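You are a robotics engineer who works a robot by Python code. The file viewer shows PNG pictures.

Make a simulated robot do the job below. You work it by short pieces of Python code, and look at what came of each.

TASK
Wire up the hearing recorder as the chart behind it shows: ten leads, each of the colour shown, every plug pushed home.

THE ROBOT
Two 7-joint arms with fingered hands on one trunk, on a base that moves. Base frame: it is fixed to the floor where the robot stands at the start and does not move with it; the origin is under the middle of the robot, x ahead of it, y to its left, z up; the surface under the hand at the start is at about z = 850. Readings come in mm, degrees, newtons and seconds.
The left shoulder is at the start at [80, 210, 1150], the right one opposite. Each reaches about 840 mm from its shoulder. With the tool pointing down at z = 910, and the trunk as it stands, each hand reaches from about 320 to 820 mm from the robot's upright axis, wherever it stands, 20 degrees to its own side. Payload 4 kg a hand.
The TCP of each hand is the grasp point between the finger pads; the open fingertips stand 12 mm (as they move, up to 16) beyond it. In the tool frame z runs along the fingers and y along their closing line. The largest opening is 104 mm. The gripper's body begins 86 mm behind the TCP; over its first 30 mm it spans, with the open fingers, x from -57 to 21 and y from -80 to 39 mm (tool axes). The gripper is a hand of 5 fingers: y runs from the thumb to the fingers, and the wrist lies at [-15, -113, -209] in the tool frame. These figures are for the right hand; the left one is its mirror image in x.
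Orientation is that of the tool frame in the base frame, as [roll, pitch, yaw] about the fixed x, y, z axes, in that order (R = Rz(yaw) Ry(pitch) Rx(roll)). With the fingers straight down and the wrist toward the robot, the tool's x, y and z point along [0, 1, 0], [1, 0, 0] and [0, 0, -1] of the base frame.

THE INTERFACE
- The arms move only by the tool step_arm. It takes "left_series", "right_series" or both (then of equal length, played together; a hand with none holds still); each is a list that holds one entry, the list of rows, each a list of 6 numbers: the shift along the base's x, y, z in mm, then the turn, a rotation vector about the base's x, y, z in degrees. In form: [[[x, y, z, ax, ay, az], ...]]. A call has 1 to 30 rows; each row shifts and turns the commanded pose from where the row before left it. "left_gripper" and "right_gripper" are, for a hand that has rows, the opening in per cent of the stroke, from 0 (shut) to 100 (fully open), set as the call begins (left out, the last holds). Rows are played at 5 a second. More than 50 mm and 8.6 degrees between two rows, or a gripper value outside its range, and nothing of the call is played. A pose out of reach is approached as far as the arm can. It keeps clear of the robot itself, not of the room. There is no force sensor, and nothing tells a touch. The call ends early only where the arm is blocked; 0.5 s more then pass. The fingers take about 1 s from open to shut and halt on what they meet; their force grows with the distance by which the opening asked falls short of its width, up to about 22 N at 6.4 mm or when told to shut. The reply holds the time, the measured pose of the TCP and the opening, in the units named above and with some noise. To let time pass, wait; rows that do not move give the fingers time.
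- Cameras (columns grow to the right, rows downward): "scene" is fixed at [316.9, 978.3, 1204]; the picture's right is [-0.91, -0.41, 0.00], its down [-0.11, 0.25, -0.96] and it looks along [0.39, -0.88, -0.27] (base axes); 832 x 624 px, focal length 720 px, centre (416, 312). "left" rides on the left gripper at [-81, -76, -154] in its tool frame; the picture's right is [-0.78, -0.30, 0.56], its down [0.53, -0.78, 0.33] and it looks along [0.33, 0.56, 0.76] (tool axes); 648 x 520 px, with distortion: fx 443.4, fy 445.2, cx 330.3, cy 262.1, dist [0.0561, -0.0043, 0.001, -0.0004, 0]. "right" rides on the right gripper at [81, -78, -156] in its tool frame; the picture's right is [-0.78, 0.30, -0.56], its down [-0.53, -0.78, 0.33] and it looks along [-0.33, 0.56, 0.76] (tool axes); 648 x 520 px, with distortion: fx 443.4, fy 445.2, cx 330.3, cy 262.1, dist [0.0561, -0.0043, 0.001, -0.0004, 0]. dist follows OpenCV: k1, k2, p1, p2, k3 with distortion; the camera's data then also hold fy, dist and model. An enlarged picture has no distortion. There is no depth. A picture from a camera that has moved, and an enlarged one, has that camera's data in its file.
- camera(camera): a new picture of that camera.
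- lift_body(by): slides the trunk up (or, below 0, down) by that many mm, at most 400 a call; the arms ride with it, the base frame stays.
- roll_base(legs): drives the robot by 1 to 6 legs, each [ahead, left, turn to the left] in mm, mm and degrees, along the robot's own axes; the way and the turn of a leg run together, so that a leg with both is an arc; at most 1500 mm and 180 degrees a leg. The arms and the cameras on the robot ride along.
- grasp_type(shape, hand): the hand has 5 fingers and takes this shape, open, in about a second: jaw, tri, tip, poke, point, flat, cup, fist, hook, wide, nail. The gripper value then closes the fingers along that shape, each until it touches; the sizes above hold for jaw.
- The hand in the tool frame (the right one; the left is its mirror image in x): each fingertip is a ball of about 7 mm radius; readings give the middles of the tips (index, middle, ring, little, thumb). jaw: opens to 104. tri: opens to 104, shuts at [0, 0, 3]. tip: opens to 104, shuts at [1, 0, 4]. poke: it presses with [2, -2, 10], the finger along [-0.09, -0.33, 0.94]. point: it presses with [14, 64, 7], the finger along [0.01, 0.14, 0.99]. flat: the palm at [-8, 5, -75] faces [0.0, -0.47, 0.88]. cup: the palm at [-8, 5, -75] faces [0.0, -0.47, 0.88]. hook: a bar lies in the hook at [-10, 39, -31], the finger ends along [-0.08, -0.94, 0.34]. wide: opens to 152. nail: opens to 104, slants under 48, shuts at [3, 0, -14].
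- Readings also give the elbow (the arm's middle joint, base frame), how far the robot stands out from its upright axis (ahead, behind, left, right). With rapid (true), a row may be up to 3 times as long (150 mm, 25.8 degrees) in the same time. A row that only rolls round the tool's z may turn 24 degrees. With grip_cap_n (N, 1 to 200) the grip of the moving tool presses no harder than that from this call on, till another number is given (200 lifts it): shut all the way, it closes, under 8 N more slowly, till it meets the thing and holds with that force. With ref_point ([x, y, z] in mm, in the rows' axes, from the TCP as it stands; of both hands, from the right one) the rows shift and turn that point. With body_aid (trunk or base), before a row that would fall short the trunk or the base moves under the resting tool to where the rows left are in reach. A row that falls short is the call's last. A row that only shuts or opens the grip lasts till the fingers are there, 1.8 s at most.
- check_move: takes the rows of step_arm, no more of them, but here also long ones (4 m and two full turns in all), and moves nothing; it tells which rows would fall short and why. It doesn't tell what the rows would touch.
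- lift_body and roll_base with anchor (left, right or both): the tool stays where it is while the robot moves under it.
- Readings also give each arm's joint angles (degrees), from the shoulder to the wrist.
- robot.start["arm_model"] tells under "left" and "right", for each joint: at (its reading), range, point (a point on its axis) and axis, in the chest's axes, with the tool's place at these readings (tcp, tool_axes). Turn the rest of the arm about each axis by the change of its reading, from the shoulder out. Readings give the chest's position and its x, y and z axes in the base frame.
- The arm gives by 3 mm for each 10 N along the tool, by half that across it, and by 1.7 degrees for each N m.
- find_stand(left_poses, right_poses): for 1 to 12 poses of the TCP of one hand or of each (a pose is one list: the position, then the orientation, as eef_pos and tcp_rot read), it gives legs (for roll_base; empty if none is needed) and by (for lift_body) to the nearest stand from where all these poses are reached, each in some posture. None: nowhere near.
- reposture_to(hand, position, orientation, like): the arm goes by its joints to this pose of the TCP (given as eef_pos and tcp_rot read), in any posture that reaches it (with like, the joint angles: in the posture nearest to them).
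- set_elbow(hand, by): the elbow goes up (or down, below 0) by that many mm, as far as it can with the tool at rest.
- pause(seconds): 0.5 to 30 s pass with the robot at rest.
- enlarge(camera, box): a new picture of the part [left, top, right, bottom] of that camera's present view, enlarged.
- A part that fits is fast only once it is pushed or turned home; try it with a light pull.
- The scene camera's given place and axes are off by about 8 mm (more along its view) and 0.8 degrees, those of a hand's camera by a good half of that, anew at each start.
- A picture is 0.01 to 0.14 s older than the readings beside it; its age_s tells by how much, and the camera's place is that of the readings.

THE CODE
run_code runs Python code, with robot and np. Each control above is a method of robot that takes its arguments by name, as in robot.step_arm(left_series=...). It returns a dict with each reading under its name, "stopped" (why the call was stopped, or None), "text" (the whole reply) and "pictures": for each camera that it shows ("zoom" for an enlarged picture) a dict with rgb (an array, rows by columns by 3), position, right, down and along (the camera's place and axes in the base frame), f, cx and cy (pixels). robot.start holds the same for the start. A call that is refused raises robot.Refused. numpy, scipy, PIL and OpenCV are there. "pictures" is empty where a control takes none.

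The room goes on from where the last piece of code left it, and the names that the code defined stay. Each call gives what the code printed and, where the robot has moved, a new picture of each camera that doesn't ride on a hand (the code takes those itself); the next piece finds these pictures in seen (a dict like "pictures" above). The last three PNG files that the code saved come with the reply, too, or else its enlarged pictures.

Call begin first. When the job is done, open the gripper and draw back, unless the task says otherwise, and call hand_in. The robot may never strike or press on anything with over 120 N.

Request:
begin()

```text
The code runs in /workdir/runs/start0.
t: 0.0
left_eef_pos: [494.2, 343.6, 1125.4]
left_tcp_rot: [-179.9, 0.1, 90.0]
left_gripper_width: 103.5
left_shape: jaw
left_fingertips: [[-5.6, 57.2, 2.9], [10.7, 59.2, 3.9], [27.9, 60.0, 1.1], [43.1, 56.7, -18.6], [-0.6, -59.1, 1.3]]
left_joint angles: [50.0, 78.3, -28.9, 93.9, 55.4, -115.4, 14.4]
left_elbow: [258.7, 440.0, 1072.6]
right_eef_pos: [443.8, -102.7, 1149.8]
right_tcp_rot: [-179.9, 0.1, 90.0]
right_gripper_width: 103.6
right_shape: jaw
right_fingertips: [[6.5, 57.9, 2.9], [-11.4, 60.1, 3.8], [-27.9, 58.4, 0.1], [-43.1, 56.4, -19.1], [-0.7, -59.3, 1.2]]
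right_joint angles: [-56.0, 88.2, 35.6, 104.4, -73.0, -115.4, -33.6]
right_elbow: [237.5, 44.6, 1123.2]
trunk travel left (down, up): [-525.0, 315.0]
robot x, y, heading: [-1.7, 0.9, -0.0]
stands out: [570.0, 270.0, 511.0, 298.0]
chest position: [3.7, 2.7, 1149.5]
chest axes: [[1.0, 0.0, -0.0025], [0.0, 1.0, -0.0015], [0.0025, 0.0015, 1.0]]
at 0 s; pictures: scene
```

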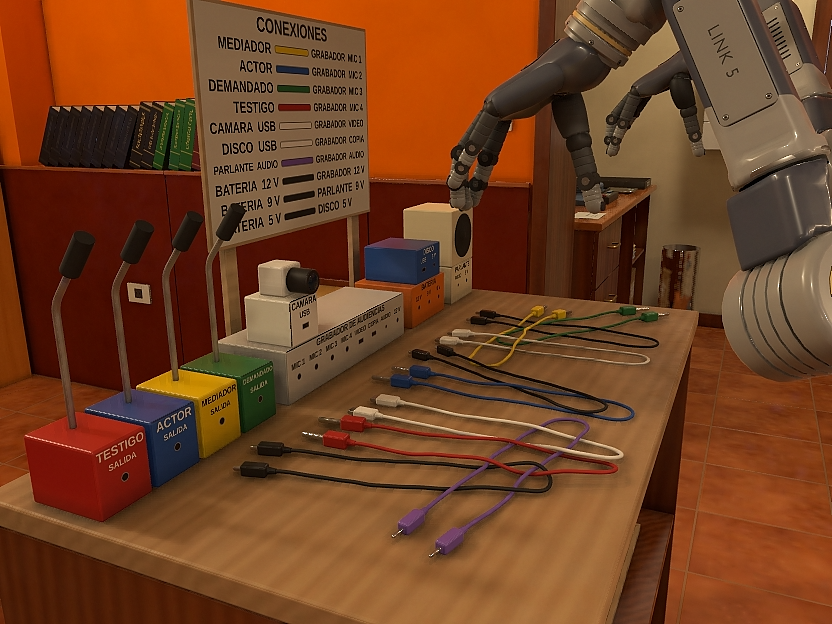

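```python
from PIL import Image
import cv2
print(robot.start.keys())
print(robot.start['arm_model'])
def save(p,name):
    Image.fromarray(np.asarray(p['rgb']).astype('uint8')).save(name)
for c in ['left','right']:
    r=robot.camera(camera=c)
    p=r['pictures'][c]
    print({k:v for k,v in p.items() if k!='rgb'})
    save(p,c+'.png')
r=robot.enlarge(camera='scene',box=[180,0,380,250])
print(r['pictures'].keys())
save(r['pictures']['zoom'],'z.png')
```

```text
dict_keys(['stopped', 'text', 't', 'left_eef_pos', 'left_tcp_rot', 'left_gripper_width', 'left_shape', 'left_fingertips', 'left_joint angles', 'left_elbow', 'right_eef_pos', 'right_tcp_rot', 'right_gripper_width', 'right_shape', 'right_fingertips', 'right_joint angles', 'right_elbow', 'trunk travel left (down, up)', 'robot x, y, heading', 'stands out', 'chest position', 'chest axes', 'pictures', 'arm_model'])
{'left': {'at': [50.03, 78.33, -28.86, 93.88, 55.42, -115.41, 14.39], 'range': [[-107.0, 107.0], [-66.0, 124.0], [-147.0, 147.0], [2.0, 147.0], [-164.0, 164.0], [-115.0, 115.0], [-172.0, 172.0]], 'point': [[76.9, 208.2, 70.6], [77.1, 208.3, 0.6], [133.8, 275.9, -17.4], [256.3, 437.1, -76.5], [285.2, 400.6, 9.9], [374.5, 354.5, 187.4], [416.8, 354.6, 131.6]], 'axis': [[-0.0025, -0.0015, 1.0], [0.7664, -0.6423, 0.001], [-0.6296, -0.7509, 0.1996], [0.6097, -0.6367, -0.4721], [-0.4379, 0.2259, -0.8702], [-0.1979, -0.9684, -0.1518], [-0.6042, -0.0014, 0.7968]], 'slides': [False, False, False, False, False, False, False], 'tcp': [488.6, 339.9, -21.5], 'tool_axes': [[-0.0001, 1.0, 0.0017], [1.0, 0.0001, 0.003], [0.003, 0.0017, -1.0]]}, 'right': {'at': [-56.03, 88.22, 35.58, 104.43, -73.04, -115.36, -33.64], 'range': [[-107.0, 107.0], [-66.0, 124.0], [-147.0, 147.0], [2.0, 147.0], [-164.0, 164.0], [-115.0, 115.0], [-172.0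, 172.0]], 'point': [[76.9, -211.8, 70.0], [77.1, -211.7, 0.0], [127.4, -137.1, -2.6], [234.8, 43.1, -24.8], [254.1, -19.7, 48.0], [323.5, -122.1, 210.2], [365.8, -122.0, 154.5]], 'axis': [[0.0025, 0.0015, -1.0], [0.8293, -0.5588, 0.0012], [0.5586, 0.8289, -0.0285], [0.6658, -0.4686, -0.5806], [0.3399, -0.5022, 0.7951], [-0.4411, -0.8318, -0.3369], [0.605, 0.0017, -0.7963]], 'slides': [False, False, False, False, False, False, False], 'tcp': [437.8, -106.7, 1.4], 'tool_axes': [[-0.0001, 1.0, 0.0021], [1.0, 0.0001, 0.0039], [0.0039, 0.0021, -1.0]]}}
{'position': array([ 418.2,  263.6, 1279.5]), 'right': array([-0.2978, -0.7763, -0.5556]), 'down': array([-0.7769,  0.5352, -0.3314]), 'along': array([ 0.5546,  0.333 , -0.7626]), 'f': 443.4, 'cx': 330.3, 'cy': 262.1, 'fy': 445.2, 'dist': array([ 0.0561, -0.0043,  0.001 , -0.0004,  0.    ]), 'model': 'radial', 'age_s': 0.02}
{'position': array([ 367.7,  -23.1, 1306.1]), 'right': array([ 0.2974, -0.7753,  0.5572]), 'down': array([-0.7769, -0.5357, -0.3307]), 'along': array([ 0.5549, -0.3346, -0.7617]), 'f': 443.4, 'cx': 330.3, 'cy': 262.1, 'fy': 445.2, 'dist': array([ 0.0561, -0.0043,  0.001 , -0.0004,  0.    ]), 'model': 'radial', 'age_s': 0.045}
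dict_keys(['zoom'])
at 0 s; pictures: left.png, right.png, z.png
```

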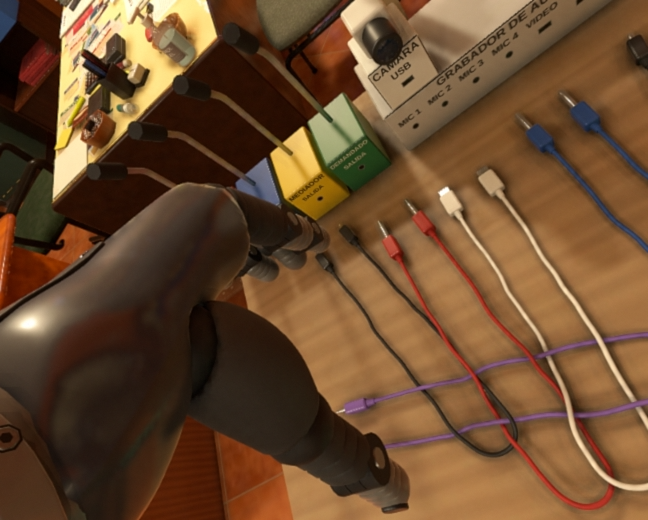

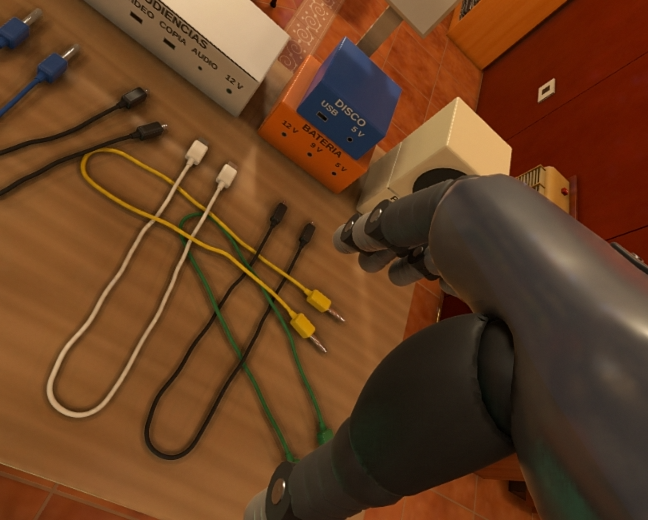

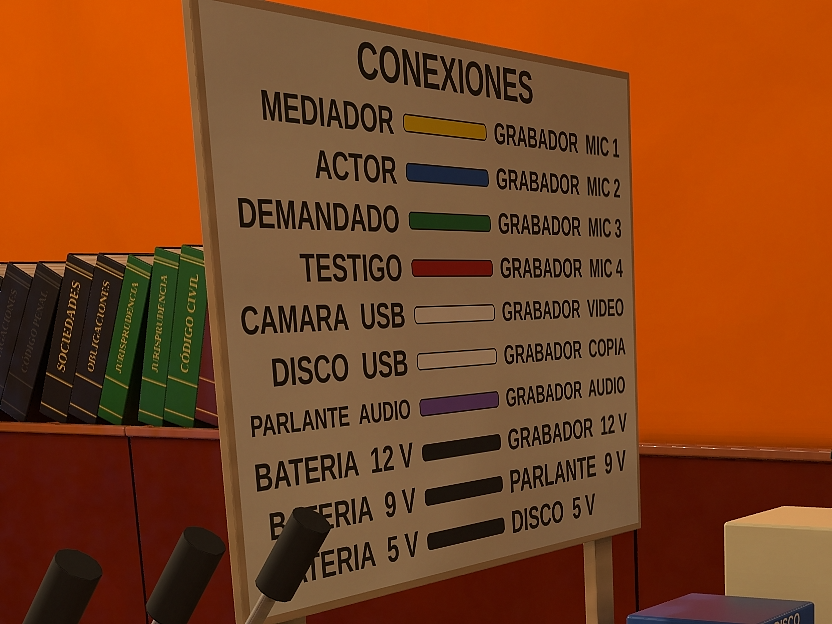

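```python
def zoom(cam,box,name):
    r=robot.enlarge(camera=cam,box=[int(b) for b in box])
    p=r['pictures']['zoom']; save(p,name); return p
p=zoom('scene',[240,240,440,410],'z1.png')
print({k:v for k,v in p.items() if k!='rgb'},p['rgb'].shape)
p=zoom('scene',[345,195,505,315],'z2.png')
p=zoom('scene',[220,340,480,535],'z3.png')
```

```text
{'position': array([ 316.9,  978.3, 1204. ]), 'right': array([-0.9128, -0.4084,  0.    ]), 'down': array([-0.1097,  0.2452, -0.9632]), 'along': array([ 0.3934, -0.8792, -0.2686]), 'f': 2643.6, 'cx': 695.0, 'cy': 264.3, 'age_s': 0.1} (624, 832, 3)
at 0 s; pictures: z1.png, z2.png, z3.png
```

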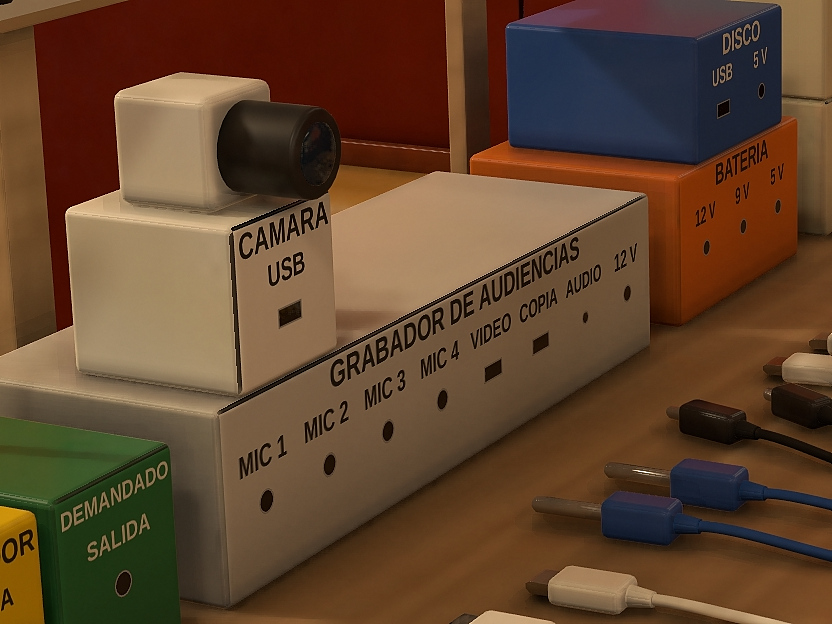

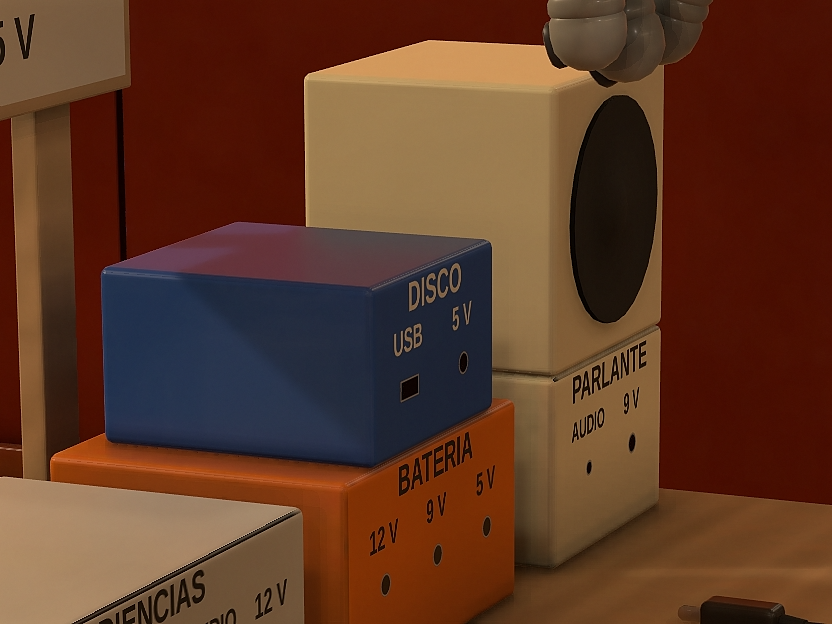

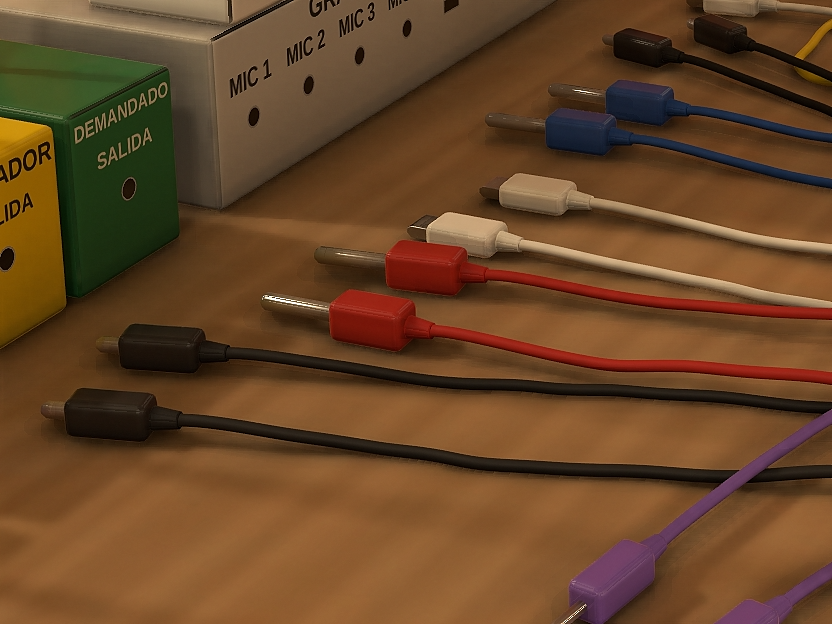

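```python
import time, os
print(os.cpu_count())
from scipy.spatial.transform import Rotation as Rot
np.set_printoptions(precision=2,suppress=True,linewidth=160)
def camR(p): 
    M=np.array([p['right'],p['down'],p['along']],float).T
    U,S,V=np.linalg.svd(M); return U@V
def proj(p,X):
    X=np.atleast_2d(np.asarray(X,float))
    c=(X-np.asarray(p['position']))@camR(p)
    x=c[:,0]/c[:,2]; y=c[:,1]/c[:,2]
    if 'dist' in p and p['dist'] is not None:
        k1,k2,p1,p2,k3=p['dist']; r2=x*x+y*y
        d=1+k1*r2+k2*r2*r2+k3*r2**3
        x,y=x*d+2*p1*x*y+p2*(r2+2*x*x), y*d+p1*(r2+2*y*y)+2*p2*x*y
    return np.c_[p['f']*x+p['cx'],p.get('fy',p['f'])*y+p['cy']]
def ray(p,uv):
    u,v=uv
    if 'dist' in p and p['dist'] is not None:
        K=np.array([[p['f'],0,p['cx']],[0,p.get('fy',p['f']),p['cy']],[0,0,1]])
        x,y=cv2.undistortPoints(np.array([[[u,v]]],float),K,np.asarray(p['dist'],float))[0,0]
    else:
        x=(u-p['cx'])/p['f']; y=(v-p['cy'])/p.get('fy',p['f'])
    d=camR(p)@np.array([x,y,1.]); return np.asarray(p['position'],float), d/np.linalg.norm(d)
def onz(p,uv,z):
    o,d=ray(p,uv); return o+d*(z-o[2])/d[2]
def tri(obs):
    A=np.zeros((3,3)); b=np.zeros(3); rs=[]
    for p,uv in obs:
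        o,d=ray(p,uv); M=np.eye(3)-np.outer(d,d); A+=M; b+=M@o; rs.append((o,M))
    X=np.linalg.solve(A,b)
    return X,[float(np.linalg.norm(M@(X-o))) for o,M in rs]
def ortho(p,z,x0,x1,y0,y1,s):
    # picture: up = +x, left = +y
    xs=np.arange(x1,x0,-1/s); ys=np.arange(y1,y0,-1/s)
    Y,X=np.meshgrid(ys,xs)
    P=np.c_[X.ravel(),Y.ravel(),np.full(X.size,z)]
    uv=proj(p,P).astype('float32')
    c=(P-np.asarray(p['position']))@camR(p)
    bad=(c[:,2]<=1)|(np.hypot(c[:,0],c[:,1])>1.3*c[:,2]); uv[bad]=-10
    return cv2.remap(np.asarray(p['rgb']).astype('uint8'),uv[:,0].reshape(X.shape),uv[:,1].reshape(X.shape),cv2.INTER_CUBIC)
def grid(im,x0,x1,y0,y1,s,step=50):
    im=im.copy()
    for x in range(int(np.ceil(x0/step))*step,int(x1)+1,step):
        v=int((x1-x)*s); cv2.line(im,(0,v),(8,v),(255,255,0),1); cv2.putText(im,str(x),(10,v+4),0,0.4,(255,255,0),1)
        for y in range(int(np.ceil(y0/step))*step,int(y1)+1,step):
            cv2.drawMarker(im,(int((y1-y)*s),v),(0,255,255),cv2.MARKER_CROSS,5,1)
    for y in range(int(np.ceil(y0/step))*step,int(y1)+1,step):
        u=int((y1-y)*s); cv2.putText(im,str(y),(u-12,12),0,0.4,(255,255,0),1)
    return im
PL=robot.camera(camera='left')['pictures']['left']; PR=robot.camera(camera='right')['pictures']['right']; PS=robot.camera(camera='scene')['pictures']['scene']
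B=(250,850,-550,600,1.1)
a=ortho(PL,855,*B); b=ortho(PR,855,*B); c=ortho(PS,855,*B)
h=int((600-40)*1.1); m=a.copy(); m[:,h:]=b[:,h:]
Image.fromarray(grid(m,*B)).save('m.png'); Image.fromarray(grid(c,*B)).save('c.png')
```

```text
2
at 0 s; pictures: m.png, c.png
```

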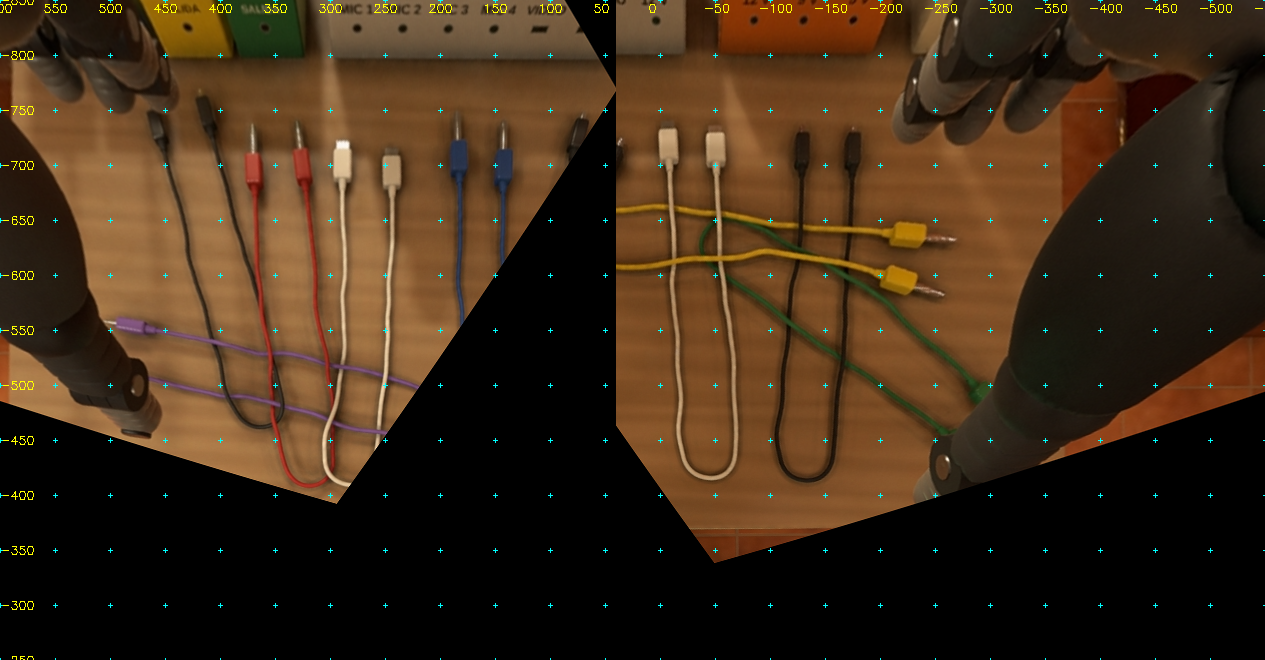

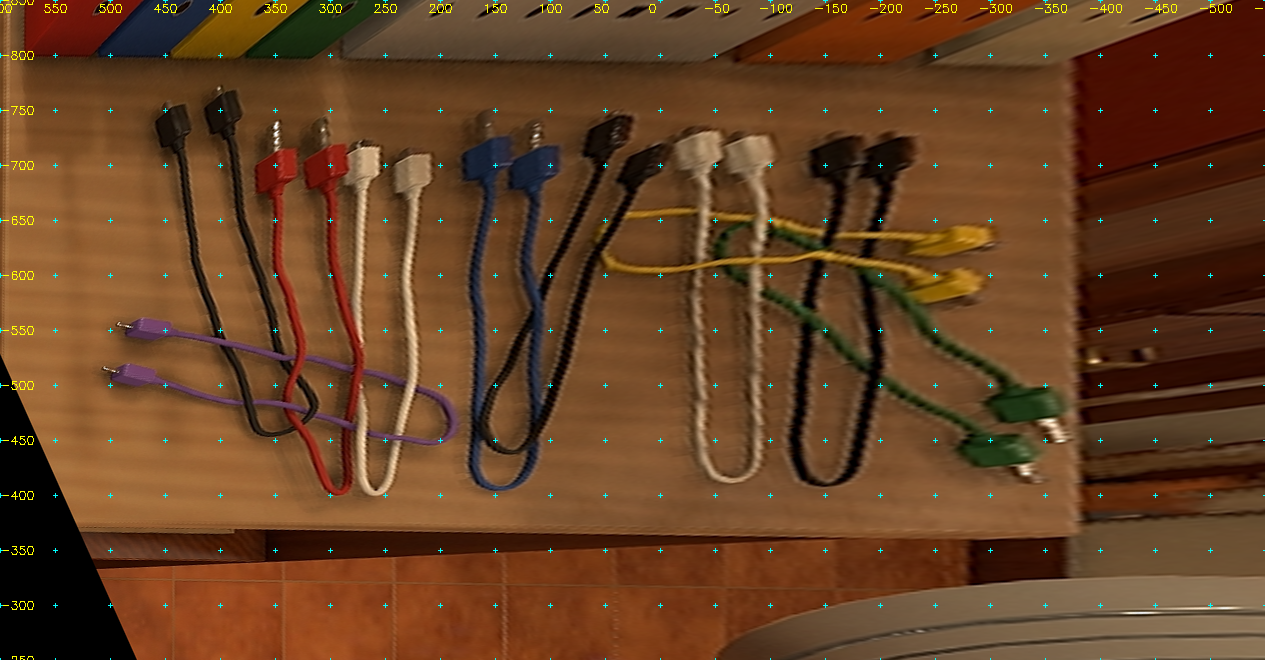

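```python
ims=[]
Z6=[0,0,0,0,0,0]
for sh in ['tip','tri','nail']:
    r=robot.grasp_type(shape=sh,hand='left')
    print(sh,r['left_gripper_width'],r['left_fingertips'])
    for g in [30,15]:
        r=robot.step_arm(left_series=[[Z6]*5],left_gripper=g)
        print(' ',g,r['left_gripper_width'],r['left_fingertips'],list(r['pictures'].keys()))
    a=robot.enlarge(camera='scene',box=[420,0,700,230])['pictures']['zoom']['rgb']
    b=robot.camera(camera='left')['pictures']['left']['rgb']
    ims.append(np.vstack([cv2.resize(np.asarray(a),(520,390)),cv2.resize(np.asarray(b),(520,417))]))
Image.fromarray(np.hstack(ims)).save('a.png')
print(r['text'])
```

```text
tip 103.4 [[-0.6, 57.7, 3.5], [9.1, -3.3, -43.0], [24.8, -8.1, -49.2], [37.2, -9.1, -55.7], [-0.6, -59.1, 1.3]]
  30 33.3 [[0.2, 22.6, 4.3], [9.2, -3.5, -47.2], [25.6, -6.8, -54.7], [35.1, -9.1, -61.5], [-0.1, -23.7, 3.6]] []
  15 17.3 [[0.0, 14.1, 3.5], [9.2, -3.5, -47.2], [25.6, -6.8, -54.7], [37.3, -7.9, -61.1], [0.2, -16.3, 3.4]] []
tri 96.7 [[-7.9, 55.5, 3.6], [8.6, 54.1, 4.8], [25.6, -6.8, -54.7], [37.3, -7.9, -61.1], [-1.0, -58.2, 1.7]]
  30 30.9 [[-7.6, 22.5, 3.3], [8.6, 22.8, 3.6], [25.6, -6.8, -54.7], [36.1, -8.0, -61.8], [0.1, -23.2, 2.7]] []
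  15 14.9 [[-8.9, 15.1, 4.4], [8.9, 15.4, 3.6], [25.6, -6.8, -54.7], [36.1, -8.0, -61.8], [0.3, -15.7, 2.9]] []
nail 99.5 [[-1.5, 58.2, 2.4], [8.3, -5.1, -42.4], [25.6, -6.8, -54.7], [36.1, -8.0, -61.8], [-0.5, -58.4, 2.0]]
  30 31.6 [[-1.8, 23.3, -14.4], [8.5, -4.3, -47.2], [25.6, -6.8, -54.7], [36.1, -8.0, -61.8], [-2.1, -23.8, -15.1]] []
  15 15.3 [[-3.2, 14.9, -14.0], [8.5, -4.3, -47.2], [25.6, -6.8, -54.7], [36.1, -8.0, -61.8], [-3.0, -15.9, -15.3]] []
t: 16.6
left_eef_pos: [492.6, 341.5, 1125.3]
left_tcp_rot: [-179.8, 0.1, 90.0]
left_gripper_width: 15.3
left_shape: nail
left_fingertips: [[-3.2, 14.9, -14.0], [8.5, -4.3, -47.2], [25.6, -6.8, -54.7], [36.1, -8.0, -61.8], [-3.0, -15.9, -15.3]]
left_joint angles: [49.9, 78.5, -28.7, 94.0, 55.6, -115.7, 14.7]
left_elbow: [262.4, 436.9, 1073.7]
right_eef_pos: [444.0, -102.4, 1149.9]
right_tcp_rot: [-179.9, 0.1, 90.0]
right_gripper_width: 103.6
right_shape: jaw
right_fingertips: [[6.5, 57.9, 2.9], [-11.4, 60.1, 3.8], [-27.9, 58.4, 0.1], [-43.1, 56.4, -19.1], [-0.7, -59.3, 1.2]]
right_joint angles: [-56.0, 88.2, 35.6, 104.3, -73.1, -115.4, -33.6]
right_elbow: [237.5, 44.6, 1123.2]
left joints allow a turn about the tool's z of: [90.0, -40.0]
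trunk travel left (down, up): [-525.0, 315.0]
robot x, y, heading: [-1.7, 0.9, -0.0]
stands out: [552.0, 270.0, 511.0, 298.0]
chest position: [3.7, 2.7, 1149.5]
chest axes: [[1.0, 0.0, -0.0025], [0.0, 1.0, -0.0015], [0.0025, 0.0015, 1.0]]
at 17 s; pictures: scene, a.png
```

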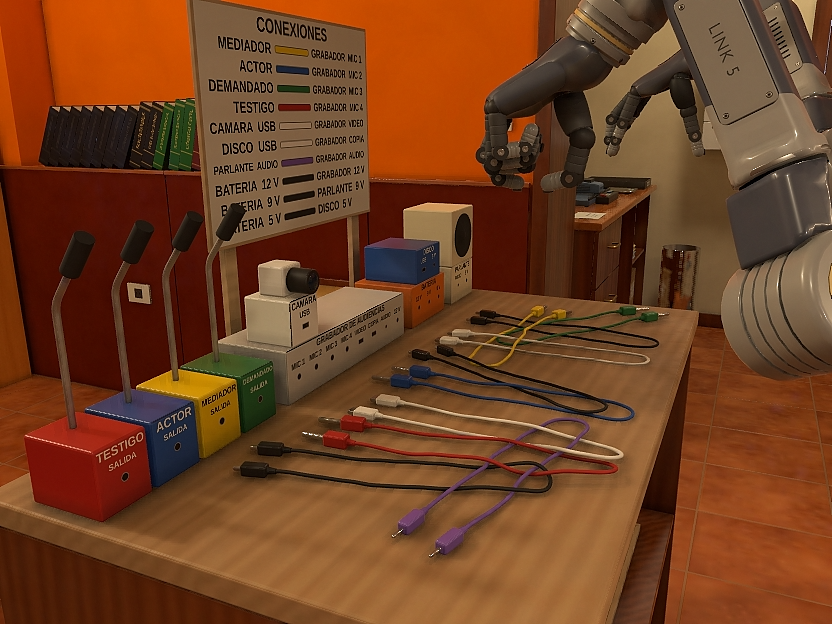

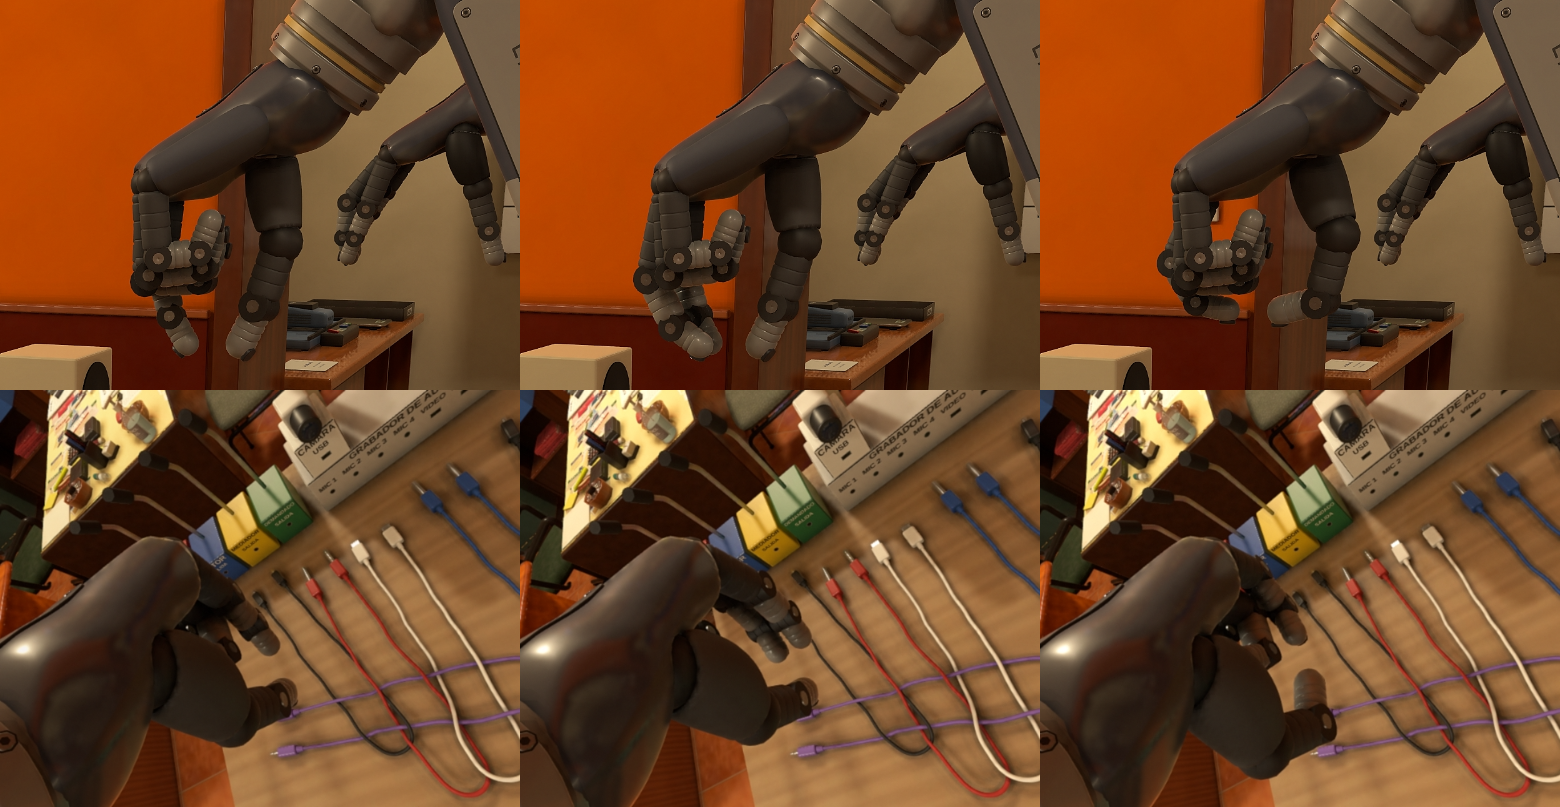

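```python
lib = r'''
import numpy as np, cv2, time, pickle
from PIL import Image
from scipy.spatial.transform import Rotation as Rot
from scipy.optimize import least_squares
S={}
def upd(r):
    for k,v in r.items():
        if k!='pictures': S[k]=v
    return r
def pose(h,r=None):
    r=r or S
    return np.array(r[h+'_eef_pos'],float), Rot.from_euler('xyz',r[h+'_tcp_rot'],degrees=True).as_matrix()
def eul(R): return Rot.from_matrix(R).as_euler('xyz',degrees=True)
def rv(R): return Rot.from_matrix(R).as_rotvec(degrees=True)
def RV(v): return Rot.from_rotvec(v,degrees=True).as_matrix()
def GR(h,psi,th):
    a=np.array([np.cos(np.radians(psi)),np.sin(np.radians(psi)),0]); Z=np.array([0,0,1.])
    s,c=np.sin(np.radians(th)),np.cos(np.radians(th))
    z=a*s-Z*c; x=(a*c+Z*s)*(1 if h=='left' else -1)
    return np.c_[x,np.cross(z,x),z]
def seg(p0,R0,p1,R1,v=40,w=7.5,nmin=1):
    d=np.asarray(p1,float)-p0; a=rv(R1@R0.T)
    n=int(max(nmin,np.ceil(np.linalg.norm(d)/v),np.ceil(np.linalg.norm(a)/w)))
    return [[float(x) for x in np.r_[d/n,a/n]] for i in range(n)]
AM=robot.start['arm_model']
def fk(h,q):
    m=AM[h]; R=np.eye(3); t=np.zeros(3); pts=[]
    for i in range(7):
        p=np.array(m['point'][i]); ax=np.array(m['axis'][i]); ax=ax/np.linalg.norm(ax)
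        pts.append(R@p+t)
        Ri=RV(ax*(q[i]-m['at'][i]))
        t=t+R@(p-Ri@p); R=R@Ri
    return R@np.array(m['tcp'])+t, R@np.array(m['tool_axes']).T, np.array(pts)
def ik(h,p,R,chest,q0,w=0.02):
    lo,hi=np.array(AM[h]['range']).T
    q0=np.clip(np.array(q0,float),lo+1.1,hi-1.1)
    def f(q):
        a,b,_=fk(h,q); return np.r_[a+chest-p,rv(b@R.T)*4,w*(q-q0)]
    s=least_squares(f,q0,bounds=(lo+1,hi-1),max_nfev=60)
    return s.x,np.linalg.norm(s.fun[:6])
'''
open('lib1.py','w').write(lib); exec(lib)
upd(r)
print(fk('left',S['left_joint angles'])[0]+np.array(S['chest position']),S['left_eef_pos'])
print(fk('left',S['left_joint angles'])[1], pose('left')[1])
for h,y in [('left',350),('right',-100)]:
    p,R=pose(h)
    rows=seg(p,R,[600,y,1050],GR(h,0,45),v=400,w=180)+seg(np.array([600,y,1050.]),GR(h,0,45),[780,y,885],GR(h,0,45),v=400,w=180)
    print(rows)
    print(robot.check_move(**{h+'_series':[rows]})['text'])
    print(ik(h,np.array([780,y,885.]),GR(h,0,45),np.array(S['chest position']),S[h+'_joint angles']))
```

```text
[ 491.3   341.12 1129.31] [492.6, 341.5, 1125.3]
[[ 0.  1.  0.]
 [ 1. -0. -0.]
 [-0.  0. -1.]] [[ 0.  1. -0.]
 [ 1. -0. -0.]
 [-0. -0. -1.]]
[[107.39999999999998, 8.5, -75.29999999999995, 35.11202756304706, -35.408656117261266, -84.97760557682368], [180.0, 0.0, -165.0, 0.0, 0.0, 0.0]]
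left hand would fall short: row 2 (row 2: joint 4 at its end (1 is at the shoulder); short by 34.0 mm and 0.0 degrees; no clear posture reaches the last pose from here; it does with the base 100.0 mm ahead and 0.0 to the left; it does with the tool turned by [15.0, -21.0, 15.0] degrees about the base axes; with body_aid the robot looks for a place from which the rows are in reach)
left fingertips at the last pose, as now bent (base frame): [[768.0, 336.0, 893.0], [754.0, 355.0, 925.0], [759.0, 358.0, 942.0], [762.0, 359.0, 955.0], [768.0, 367.0, 895.0]]
(array([  24.14,   78.19,  -14.89,    3.  ,   71.3 ,  -65.54, -145.54]), np.float64(19.386698117711223))
[[156.0, 2.4000000000000057, -99.90000000000009, -35.02814492606818, -35.17631031491115, 84.98464908769314], [180.0, 0.0, -165.0, 0.0, 0.0, 0.0]]
every row is in reach
right fingertips at the last pose, as now bent (base frame): [[776.0, -44.0, 879.0], [789.0, -43.0, 890.0], [798.0, -43.0, 905.0], [795.0, -45.0, 929.0], [780.0, -161.0, 883.0]]
(array([ -12.93,   73.36,   67.61,   28.49,   -9.44,  -63.1 , -134.81]), np.float64(0.034535894721755944))
at 17 s; pictures: scene
```

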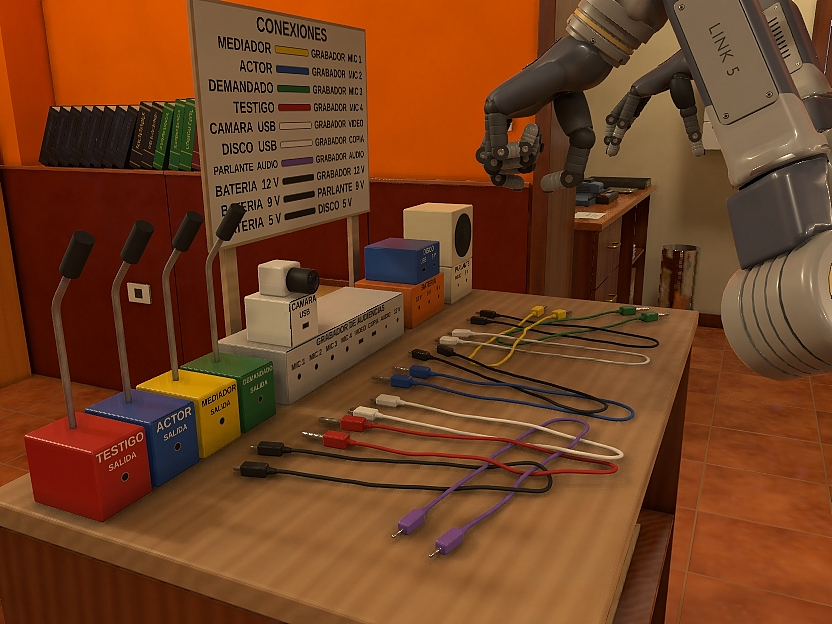

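```python
lib2 = r'''
def play(h,rows,g=None,**kw):
    r=None
    for i in range(0,len(rows),30):
        a={h+'_series':[rows[i:i+30]]}
        if g is not None: a[h+'_gripper']=float(g)
        r=upd(robot.step_arm(**a,**kw))
        if r['stopped']: print('STOPPED',r['stopped']); break
    return r
def go(h,p,R=None,g=None,v=40,w=7.5,nmin=1,quiet=False,**kw):
    p0,R0=pose(h)
    if R is None: R=R0
    r=play(h,seg(p0,R0,p,R,v,w,nmin),g,**kw)
    p1,R1=pose(h); e=p1-np.asarray(p); er=rv(R1@R.T)
    if not quiet or np.linalg.norm(e)>4: print(h,'at',p1,'err',e,er,'w',S[h+'_gripper_width'],'q',np.round(S[h+'_joint angles']))
    return r
def shot(c): 
    r=upd(robot.camera(camera=c)); p=r['pictures'][c]; tag(p,c); return p
def tag(p,c):
    p['cam']=c; p['rgb']=np.asarray(p['rgb']).astype('uint8')
    if c!='scene': p['tcp']=pose(c)
def zm(c,box):
    r=upd(robot.enlarge(camera=c,box=[int(round(b)) for b in box])); p=r['pictures']['zoom']; tag(p,c); return p
def front(p,x,y0,y1,z0,z1,s):
    ys=y1-np.arange(int((y1-y0)*s))/s; zs=z1-np.arange(int((z1-z0)*s))/s
    Y,Z=np.meshgrid(ys,zs)
    P=np.c_[np.full(Y.size,x),Y.ravel(),Z.ravel()]
    uv=proj(p,P).astype('float32')
    c=(P-np.asarray(p['position']))@camR(p)
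    bad=(c[:,2]<=1)|(np.hypot(c[:,0],c[:,1])>1.3*c[:,2]); uv[bad]=-10
    return cv2.remap(p['rgb'],uv[:,0].reshape(Y.shape),uv[:,1].reshape(Y.shape),cv2.INTER_CUBIC)
def sv(im,n): Image.fromarray(np.asarray(im).astype('uint8')).save(n)
def tile(ims,nc,w=None):
    if w: ims=[cv2.resize(np.ascontiguousarray(i),(w,int(i.shape[0]*w/i.shape[1])),interpolation=cv2.INTER_AREA if w<i.shape[1] else cv2.INTER_CUBIC) for i in ims]
    H=max(i.shape[0] for i in ims); W=max(i.shape[1] for i in ims); nr=(len(ims)+nc-1)//nc
    o=np.zeros((H*nr,W*nc,3),'uint8')
    for k,i in enumerate(ims): o[k//nc*H:k//nc*H+i.shape[0],k%nc*W:k%nc*W+i.shape[1]]=i
    return o
'''
open('lib2.py','w').write(lib2); exec(lib2)
upd(robot.grasp_type(shape='tip',hand='left')); upd(robot.grasp_type(shape='tip',hand='right'))
r=robot.enlarge(camera='left',box=[300,0,500,160]); print(r.keys()); print(r['text'])
r=go('left',[600,330,1080],GR('left',0,45),g=20)
print(r['text'])
r=go('right',[600,-200,1080],GR('right',0,45),g=20)
print(r['text'])
PL=shot('left'); PR=shot('right')
sv(tile([PL['rgb'],PR['rgb']],2),'a.png')
```

```text
dict_keys(['stopped', 'text', '3.27 times; it has an f, cx and cy of its own', 'pictures'])
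3.27 times; it has an f, cx and cy of its own
left at [ 601.6  331.3 1080.2] err [1.6 1.3 0.2] [-0.14 -0.4  -0.34] w 17.1 q [ 52.  70. -34.  74.  86. -90. -97.]
t: 21.9
left_eef_pos: [601.6, 331.3, 1080.2]
left_tcp_rot: [179.8, -45.4, -0.2]
left_gripper_width: 17.1
left_shape: tip
left_fingertips: [[-0.4, 16.5, 3.9], [8.5, -4.3, -47.2], [25.6, -6.8, -54.7], [36.1, -8.0, -61.8], [-0.3, -17.7, 2.5]]
left_joint angles: [51.6, 70.0, -33.9, 74.0, 85.7, -89.5, -96.7]
left_elbow: [240.0, 434.0, 1030.1]
right_eef_pos: [444.3, -102.4, 1149.8]
right_tcp_rot: [-179.9, 0.1, 90.0]
right_gripper_width: 97.7
right_shape: tip
right_fingertips: [[-0.3, 58.1, 0.9], [-8.8, -2.9, -47.5], [-25.3, -7.4, -55.8], [-37.0, -9.4, -61.8], [-0.3, -59.6, 1.8]]
right_joint angles: [-56.0, 88.1, 35.6, 104.4, -73.0, -115.4, -33.6]
right_elbow: [239.3, 45.9, 1125.1]
left joints allow a turn about the tool's z of: [110.0, -320.0]
trunk travel left (down, up): [-525.0, 315.0]
robot x, y, heading: [-1.7, 0.9, -0.0]
stands out: [617.0, 270.0, 501.0, 298.0]
chest position: [3.4, 1.4, 1149.9]
chest axes: [[1.0, 0.0, -0.0029], [0.0, 1.0, -0.0016], [0.0029, 0.0016, 1.0]]
right at [ 599.1 -201.9 1079. ] err [-0.9 -1.9 -1. ] [0.28 0.2  0.18] w 21.9 q [ -28.   95.   77.   88.  -37. -113. -148.]
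t: 25.2
left_eef_pos: [601.4, 331.3, 1081.2]
left_tcp_rot: [179.7, -45.4, 0.1]
left_gripper_width: 17.1
left_shape: tip
left_fingertips: [[-0.4, 16.5, 3.9], [8.5, -4.3, -47.2], [25.6, -6.8, -54.7], [36.1, -8.0, -61.8], [-0.3, -17.7, 2.5]]
left_joint angles: [52.3, 70.7, -34.9, 73.9, 86.7, -88.9, -96.3]
left_elbow: [240.3, 435.7, 1033.8]
right_eef_pos: [599.1, -201.9, 1079.0]
right_tcp_rot: [179.6, 44.8, 179.9]
right_gripper_width: 21.9
right_shape: tip
right_fingertips: [[0.1, 17.7, 3.7], [-8.8, -2.9, -47.5], [-25.2, -6.8, -55.9], [-37.0, -7.5, -61.8], [0.2, -18.0, 3.1]]
right_joint angles: [-28.1, 95.2, 76.8, 88.2, -36.6, -112.6, -147.6]
right_elbow: [335.6, -51.6, 1170.3]
right joints allow a turn about the tool's z of: [50.0, -30.0]
trunk travel left (down, up): [-525.0, 315.0]
robot x, y, heading: [-1.7, 0.9, -0.0]
stands out: [617.0, 270.0, 503.0, 377.0]
chest position: [2.9, 0.6, 1148.9]
chest axes: [[1.0, 0.0, -0.0032], [0.0, 1.0, -0.0008], [0.0032, 0.0008, 1.0]]
at 25 s; pictures: scene, a.png
```

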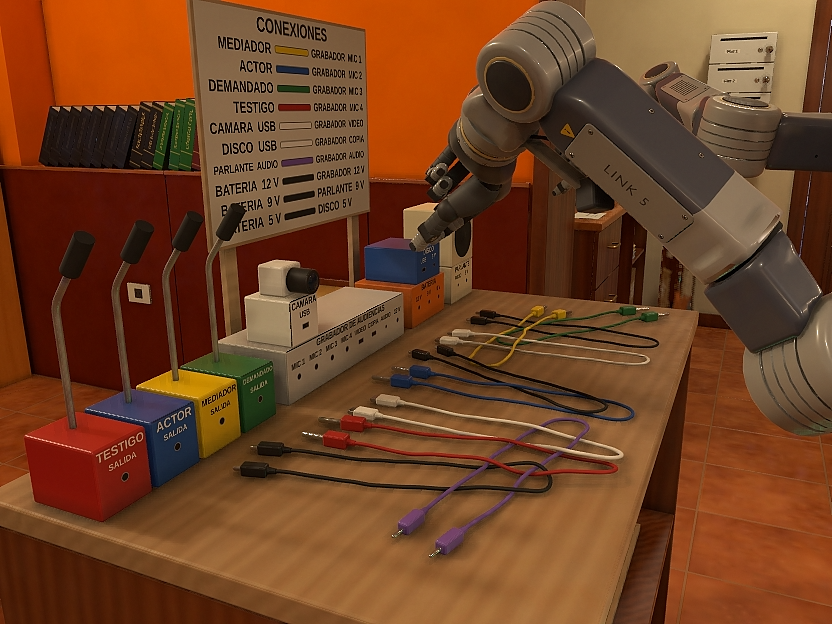

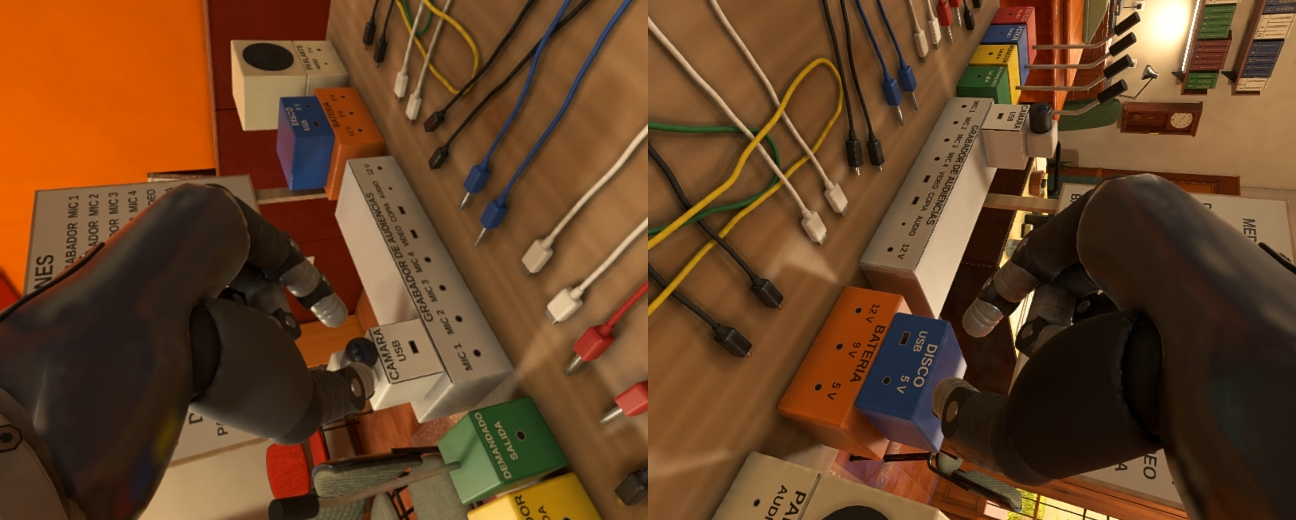

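```python
t=time.time(); PS=shot('scene'); print(time.time()-t)
def fgrid(im,y0,y1,z0,z1,s):
    im=im.copy()
    for y in range(int(np.ceil(y0/50))*50,int(y1)+1,50):
        u=int((y1-y)*s); cv2.putText(im,str(y),(u-12,12),0,0.4,(255,255,0),1)
        for z in range(850,int(z1),50): cv2.drawMarker(im,(u,int((z1-z)*s)),(0,255,255),cv2.MARKER_CROSS,5,1)
    return im
B=(-380,620,830,1060,1.5)
sv(np.vstack([fgrid(front(p,797,*B),*B) for p in (PL,PR,PS)]),'a.png')
```

```text
1.4502925872802734
at 25 s; pictures: a.png
```

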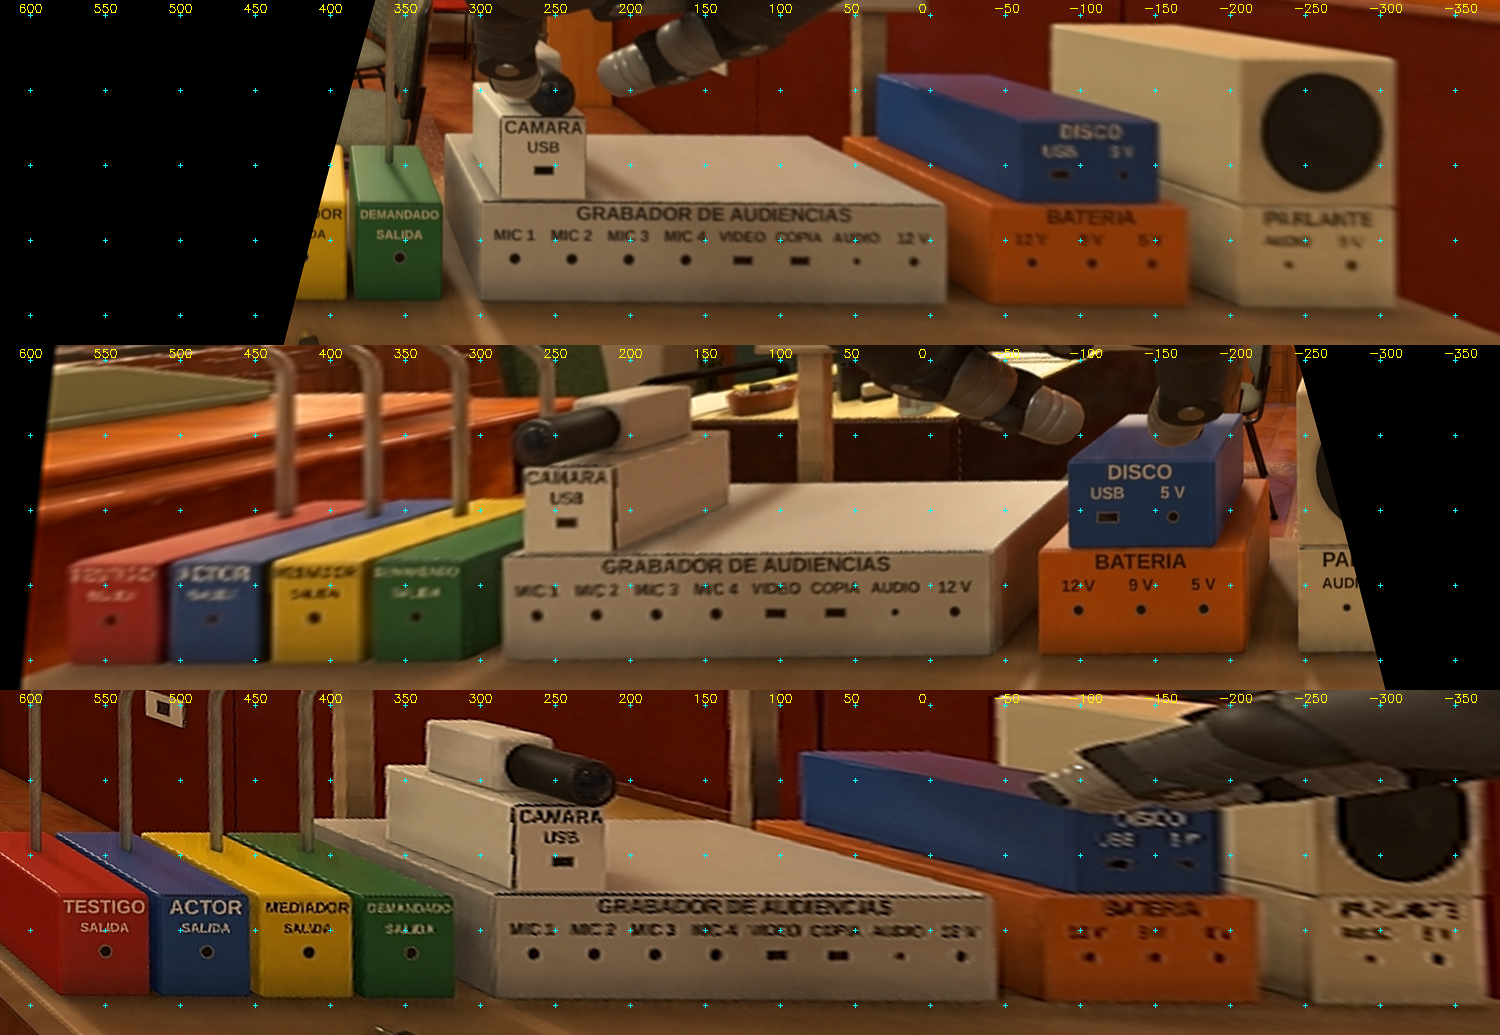

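```python
ini={'L':dict(DEM=(399,258),MIC1=(515,259),MIC2=(572,259),MIC3=(629,260),MIC4=(686,260),VIDEO=(743,260),COPIA=(800,261),AUDIO=(857,261),G12=(914,262),B12=(1032,263),B9=(1092,263),B5=(1152,264),PAUD=(1289,265),P9=(1352,265),CAM=(544,170),DUSB=(1060,175),D5=(1123,176)),
'R':dict(TES=(111,620),ACT=(212,619),MED=(314,618),DEM=(416,617),MIC1=(537,616),MIC2=(596,615),MIC3=(656,615),MIC4=(716,614),VIDEO=(776,613),COPIA=(835,612),AUDIO=(895,612),G12=(954,611),B12=(1078,610),B9=(1141,609),B5=(1203,609),PAUD=(1346,607),CAM=(567,523),DUSB=(1107,517),D5=(1173,517)),
'S':dict(TES=(105,951),ACT=(207,952),MED=(309,952),DEM=(411,953),MIC1=(533,954),MIC2=(594,954),MIC3=(655,954),MIC4=(716,955),VIDEO=(777,955),COPIA=(838,956),AUDIO=(900,956),G12=(961,957),B12=(1089,957),B9=(1155,958),B5=(1220,958),PAUD=(1370,959),P9=(1438,960),CAM=(563,861),DUSB=(1118,864))}
OBS0=[]
for k,p,off in (('L',PL,0),('R',PR,345),('S',PS,690)):
    OBS0.append((p,{n:proj(p,[797,620-u/1.5,1060-(v-off)/1.5])[0] for n,(u,v) in ini[k].items()}))
for i in range(5):
    t=time.time(); r=robot.camera(camera='left'); p=r['pictures']['left']
    print(r.get('left_eef_pos'),r.get('left_tcp_rot'),p['position'],np.round(p['along']*1000,1),round(time.time()-t,2), list(r.keys())[:5])
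for i in range(5):
    r=upd(robot.pause(seconds=0.5)); print(r['left_eef_pos'],r['left_tcp_rot'],r['right_eef_pos'],r['right_tcp_rot'],r['robot x, y, heading'],r['left_fingertips'][0],r['left_gripper_width'])
    p=robot.camera(camera='left')['pictures']['left']; P,R=pose('left'); print('   ',R.T@(p['position']-P), np.round(R.T@p['along'],4).tolist())
```

```text
None None [ 436.3  407.1 1131.9] [ 775.3 -558.5 -294.8] 1.37 ['stopped', 'text', 'taken', 'pictures']
None None [ 436.3  407.1 1131.9] [ 775.3 -558.5 -294.8] 1.15 ['stopped', 'text', 'taken', 'pictures']
None None [ 436.3  407.1 1131.9] [ 775.3 -558.5 -294.8] 1.15 ['stopped', 'text', 'taken', 'pictures']
None None [ 436.3  407.1 1131.9] [ 775.3 -558.5 -294.8] 1.14 ['stopped', 'text', 'taken', 'pictures']
None None [ 436.3  407.1 1131.9] [ 775.3 -558.5 -294.8] 1.16 ['stopped', 'text', 'taken', 'pictures']
[601.4, 331.4, 1080.9] [179.7, -45.3, 0.1] [598.6, -202.7, 1079.2] [179.5, 44.8, 179.8] [-1.7, 0.9, -0.0] [-0.4, 16.5, 3.9] 17.1
    [ -79.93  -75.19 -153.39] [0.3348, 0.5558, 0.761]
[601.3, 331.5, 1080.9] [179.5, -45.3, 0.2] [598.5, -202.6, 1079.3] [179.5, 44.8, 179.8] [-1.7, 0.9, -0.0] [-0.4, 16.5, 3.9] 17.1
    [ -79.84  -75.04 -153.56] [0.3343, 0.5545, 0.7621]
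[601.3, 331.5, 1081.0] [179.5, -45.3, 0.2] [598.5, -202.6, 1079.3] [179.5, 44.8, 179.8] [-1.7, 0.9, -0.0] [-0.4, 16.5, 3.9] 17.1
    [ -79.91  -75.04 -153.49] [0.3344, 0.5545, 0.7621]
[601.3, 331.5, 1081.0] [179.5, -45.3, 0.2] [598.5, -202.5, 1079.3] [179.5, 44.8, 179.8] [-1.7, 0.9, -0.0] [-0.4, 16.5, 3.9] 17.1
    [ -79.91  -75.04 -153.49] [0.3344, 0.5545, 0.7621]
[601.3, 331.5, 1081.0] [179.5, -45.3, 0.2] [598.5, -202.5, 1079.3] [179.5, 44.8, 179.8] [-1.7, 0.9, -0.0] [-0.4, 16.5, 3.9] 17.1
    [ -79.91  -75.04 -153.49] [0.3344, 0.5545, 0.7621]
at 28 s; pictures: scene
```

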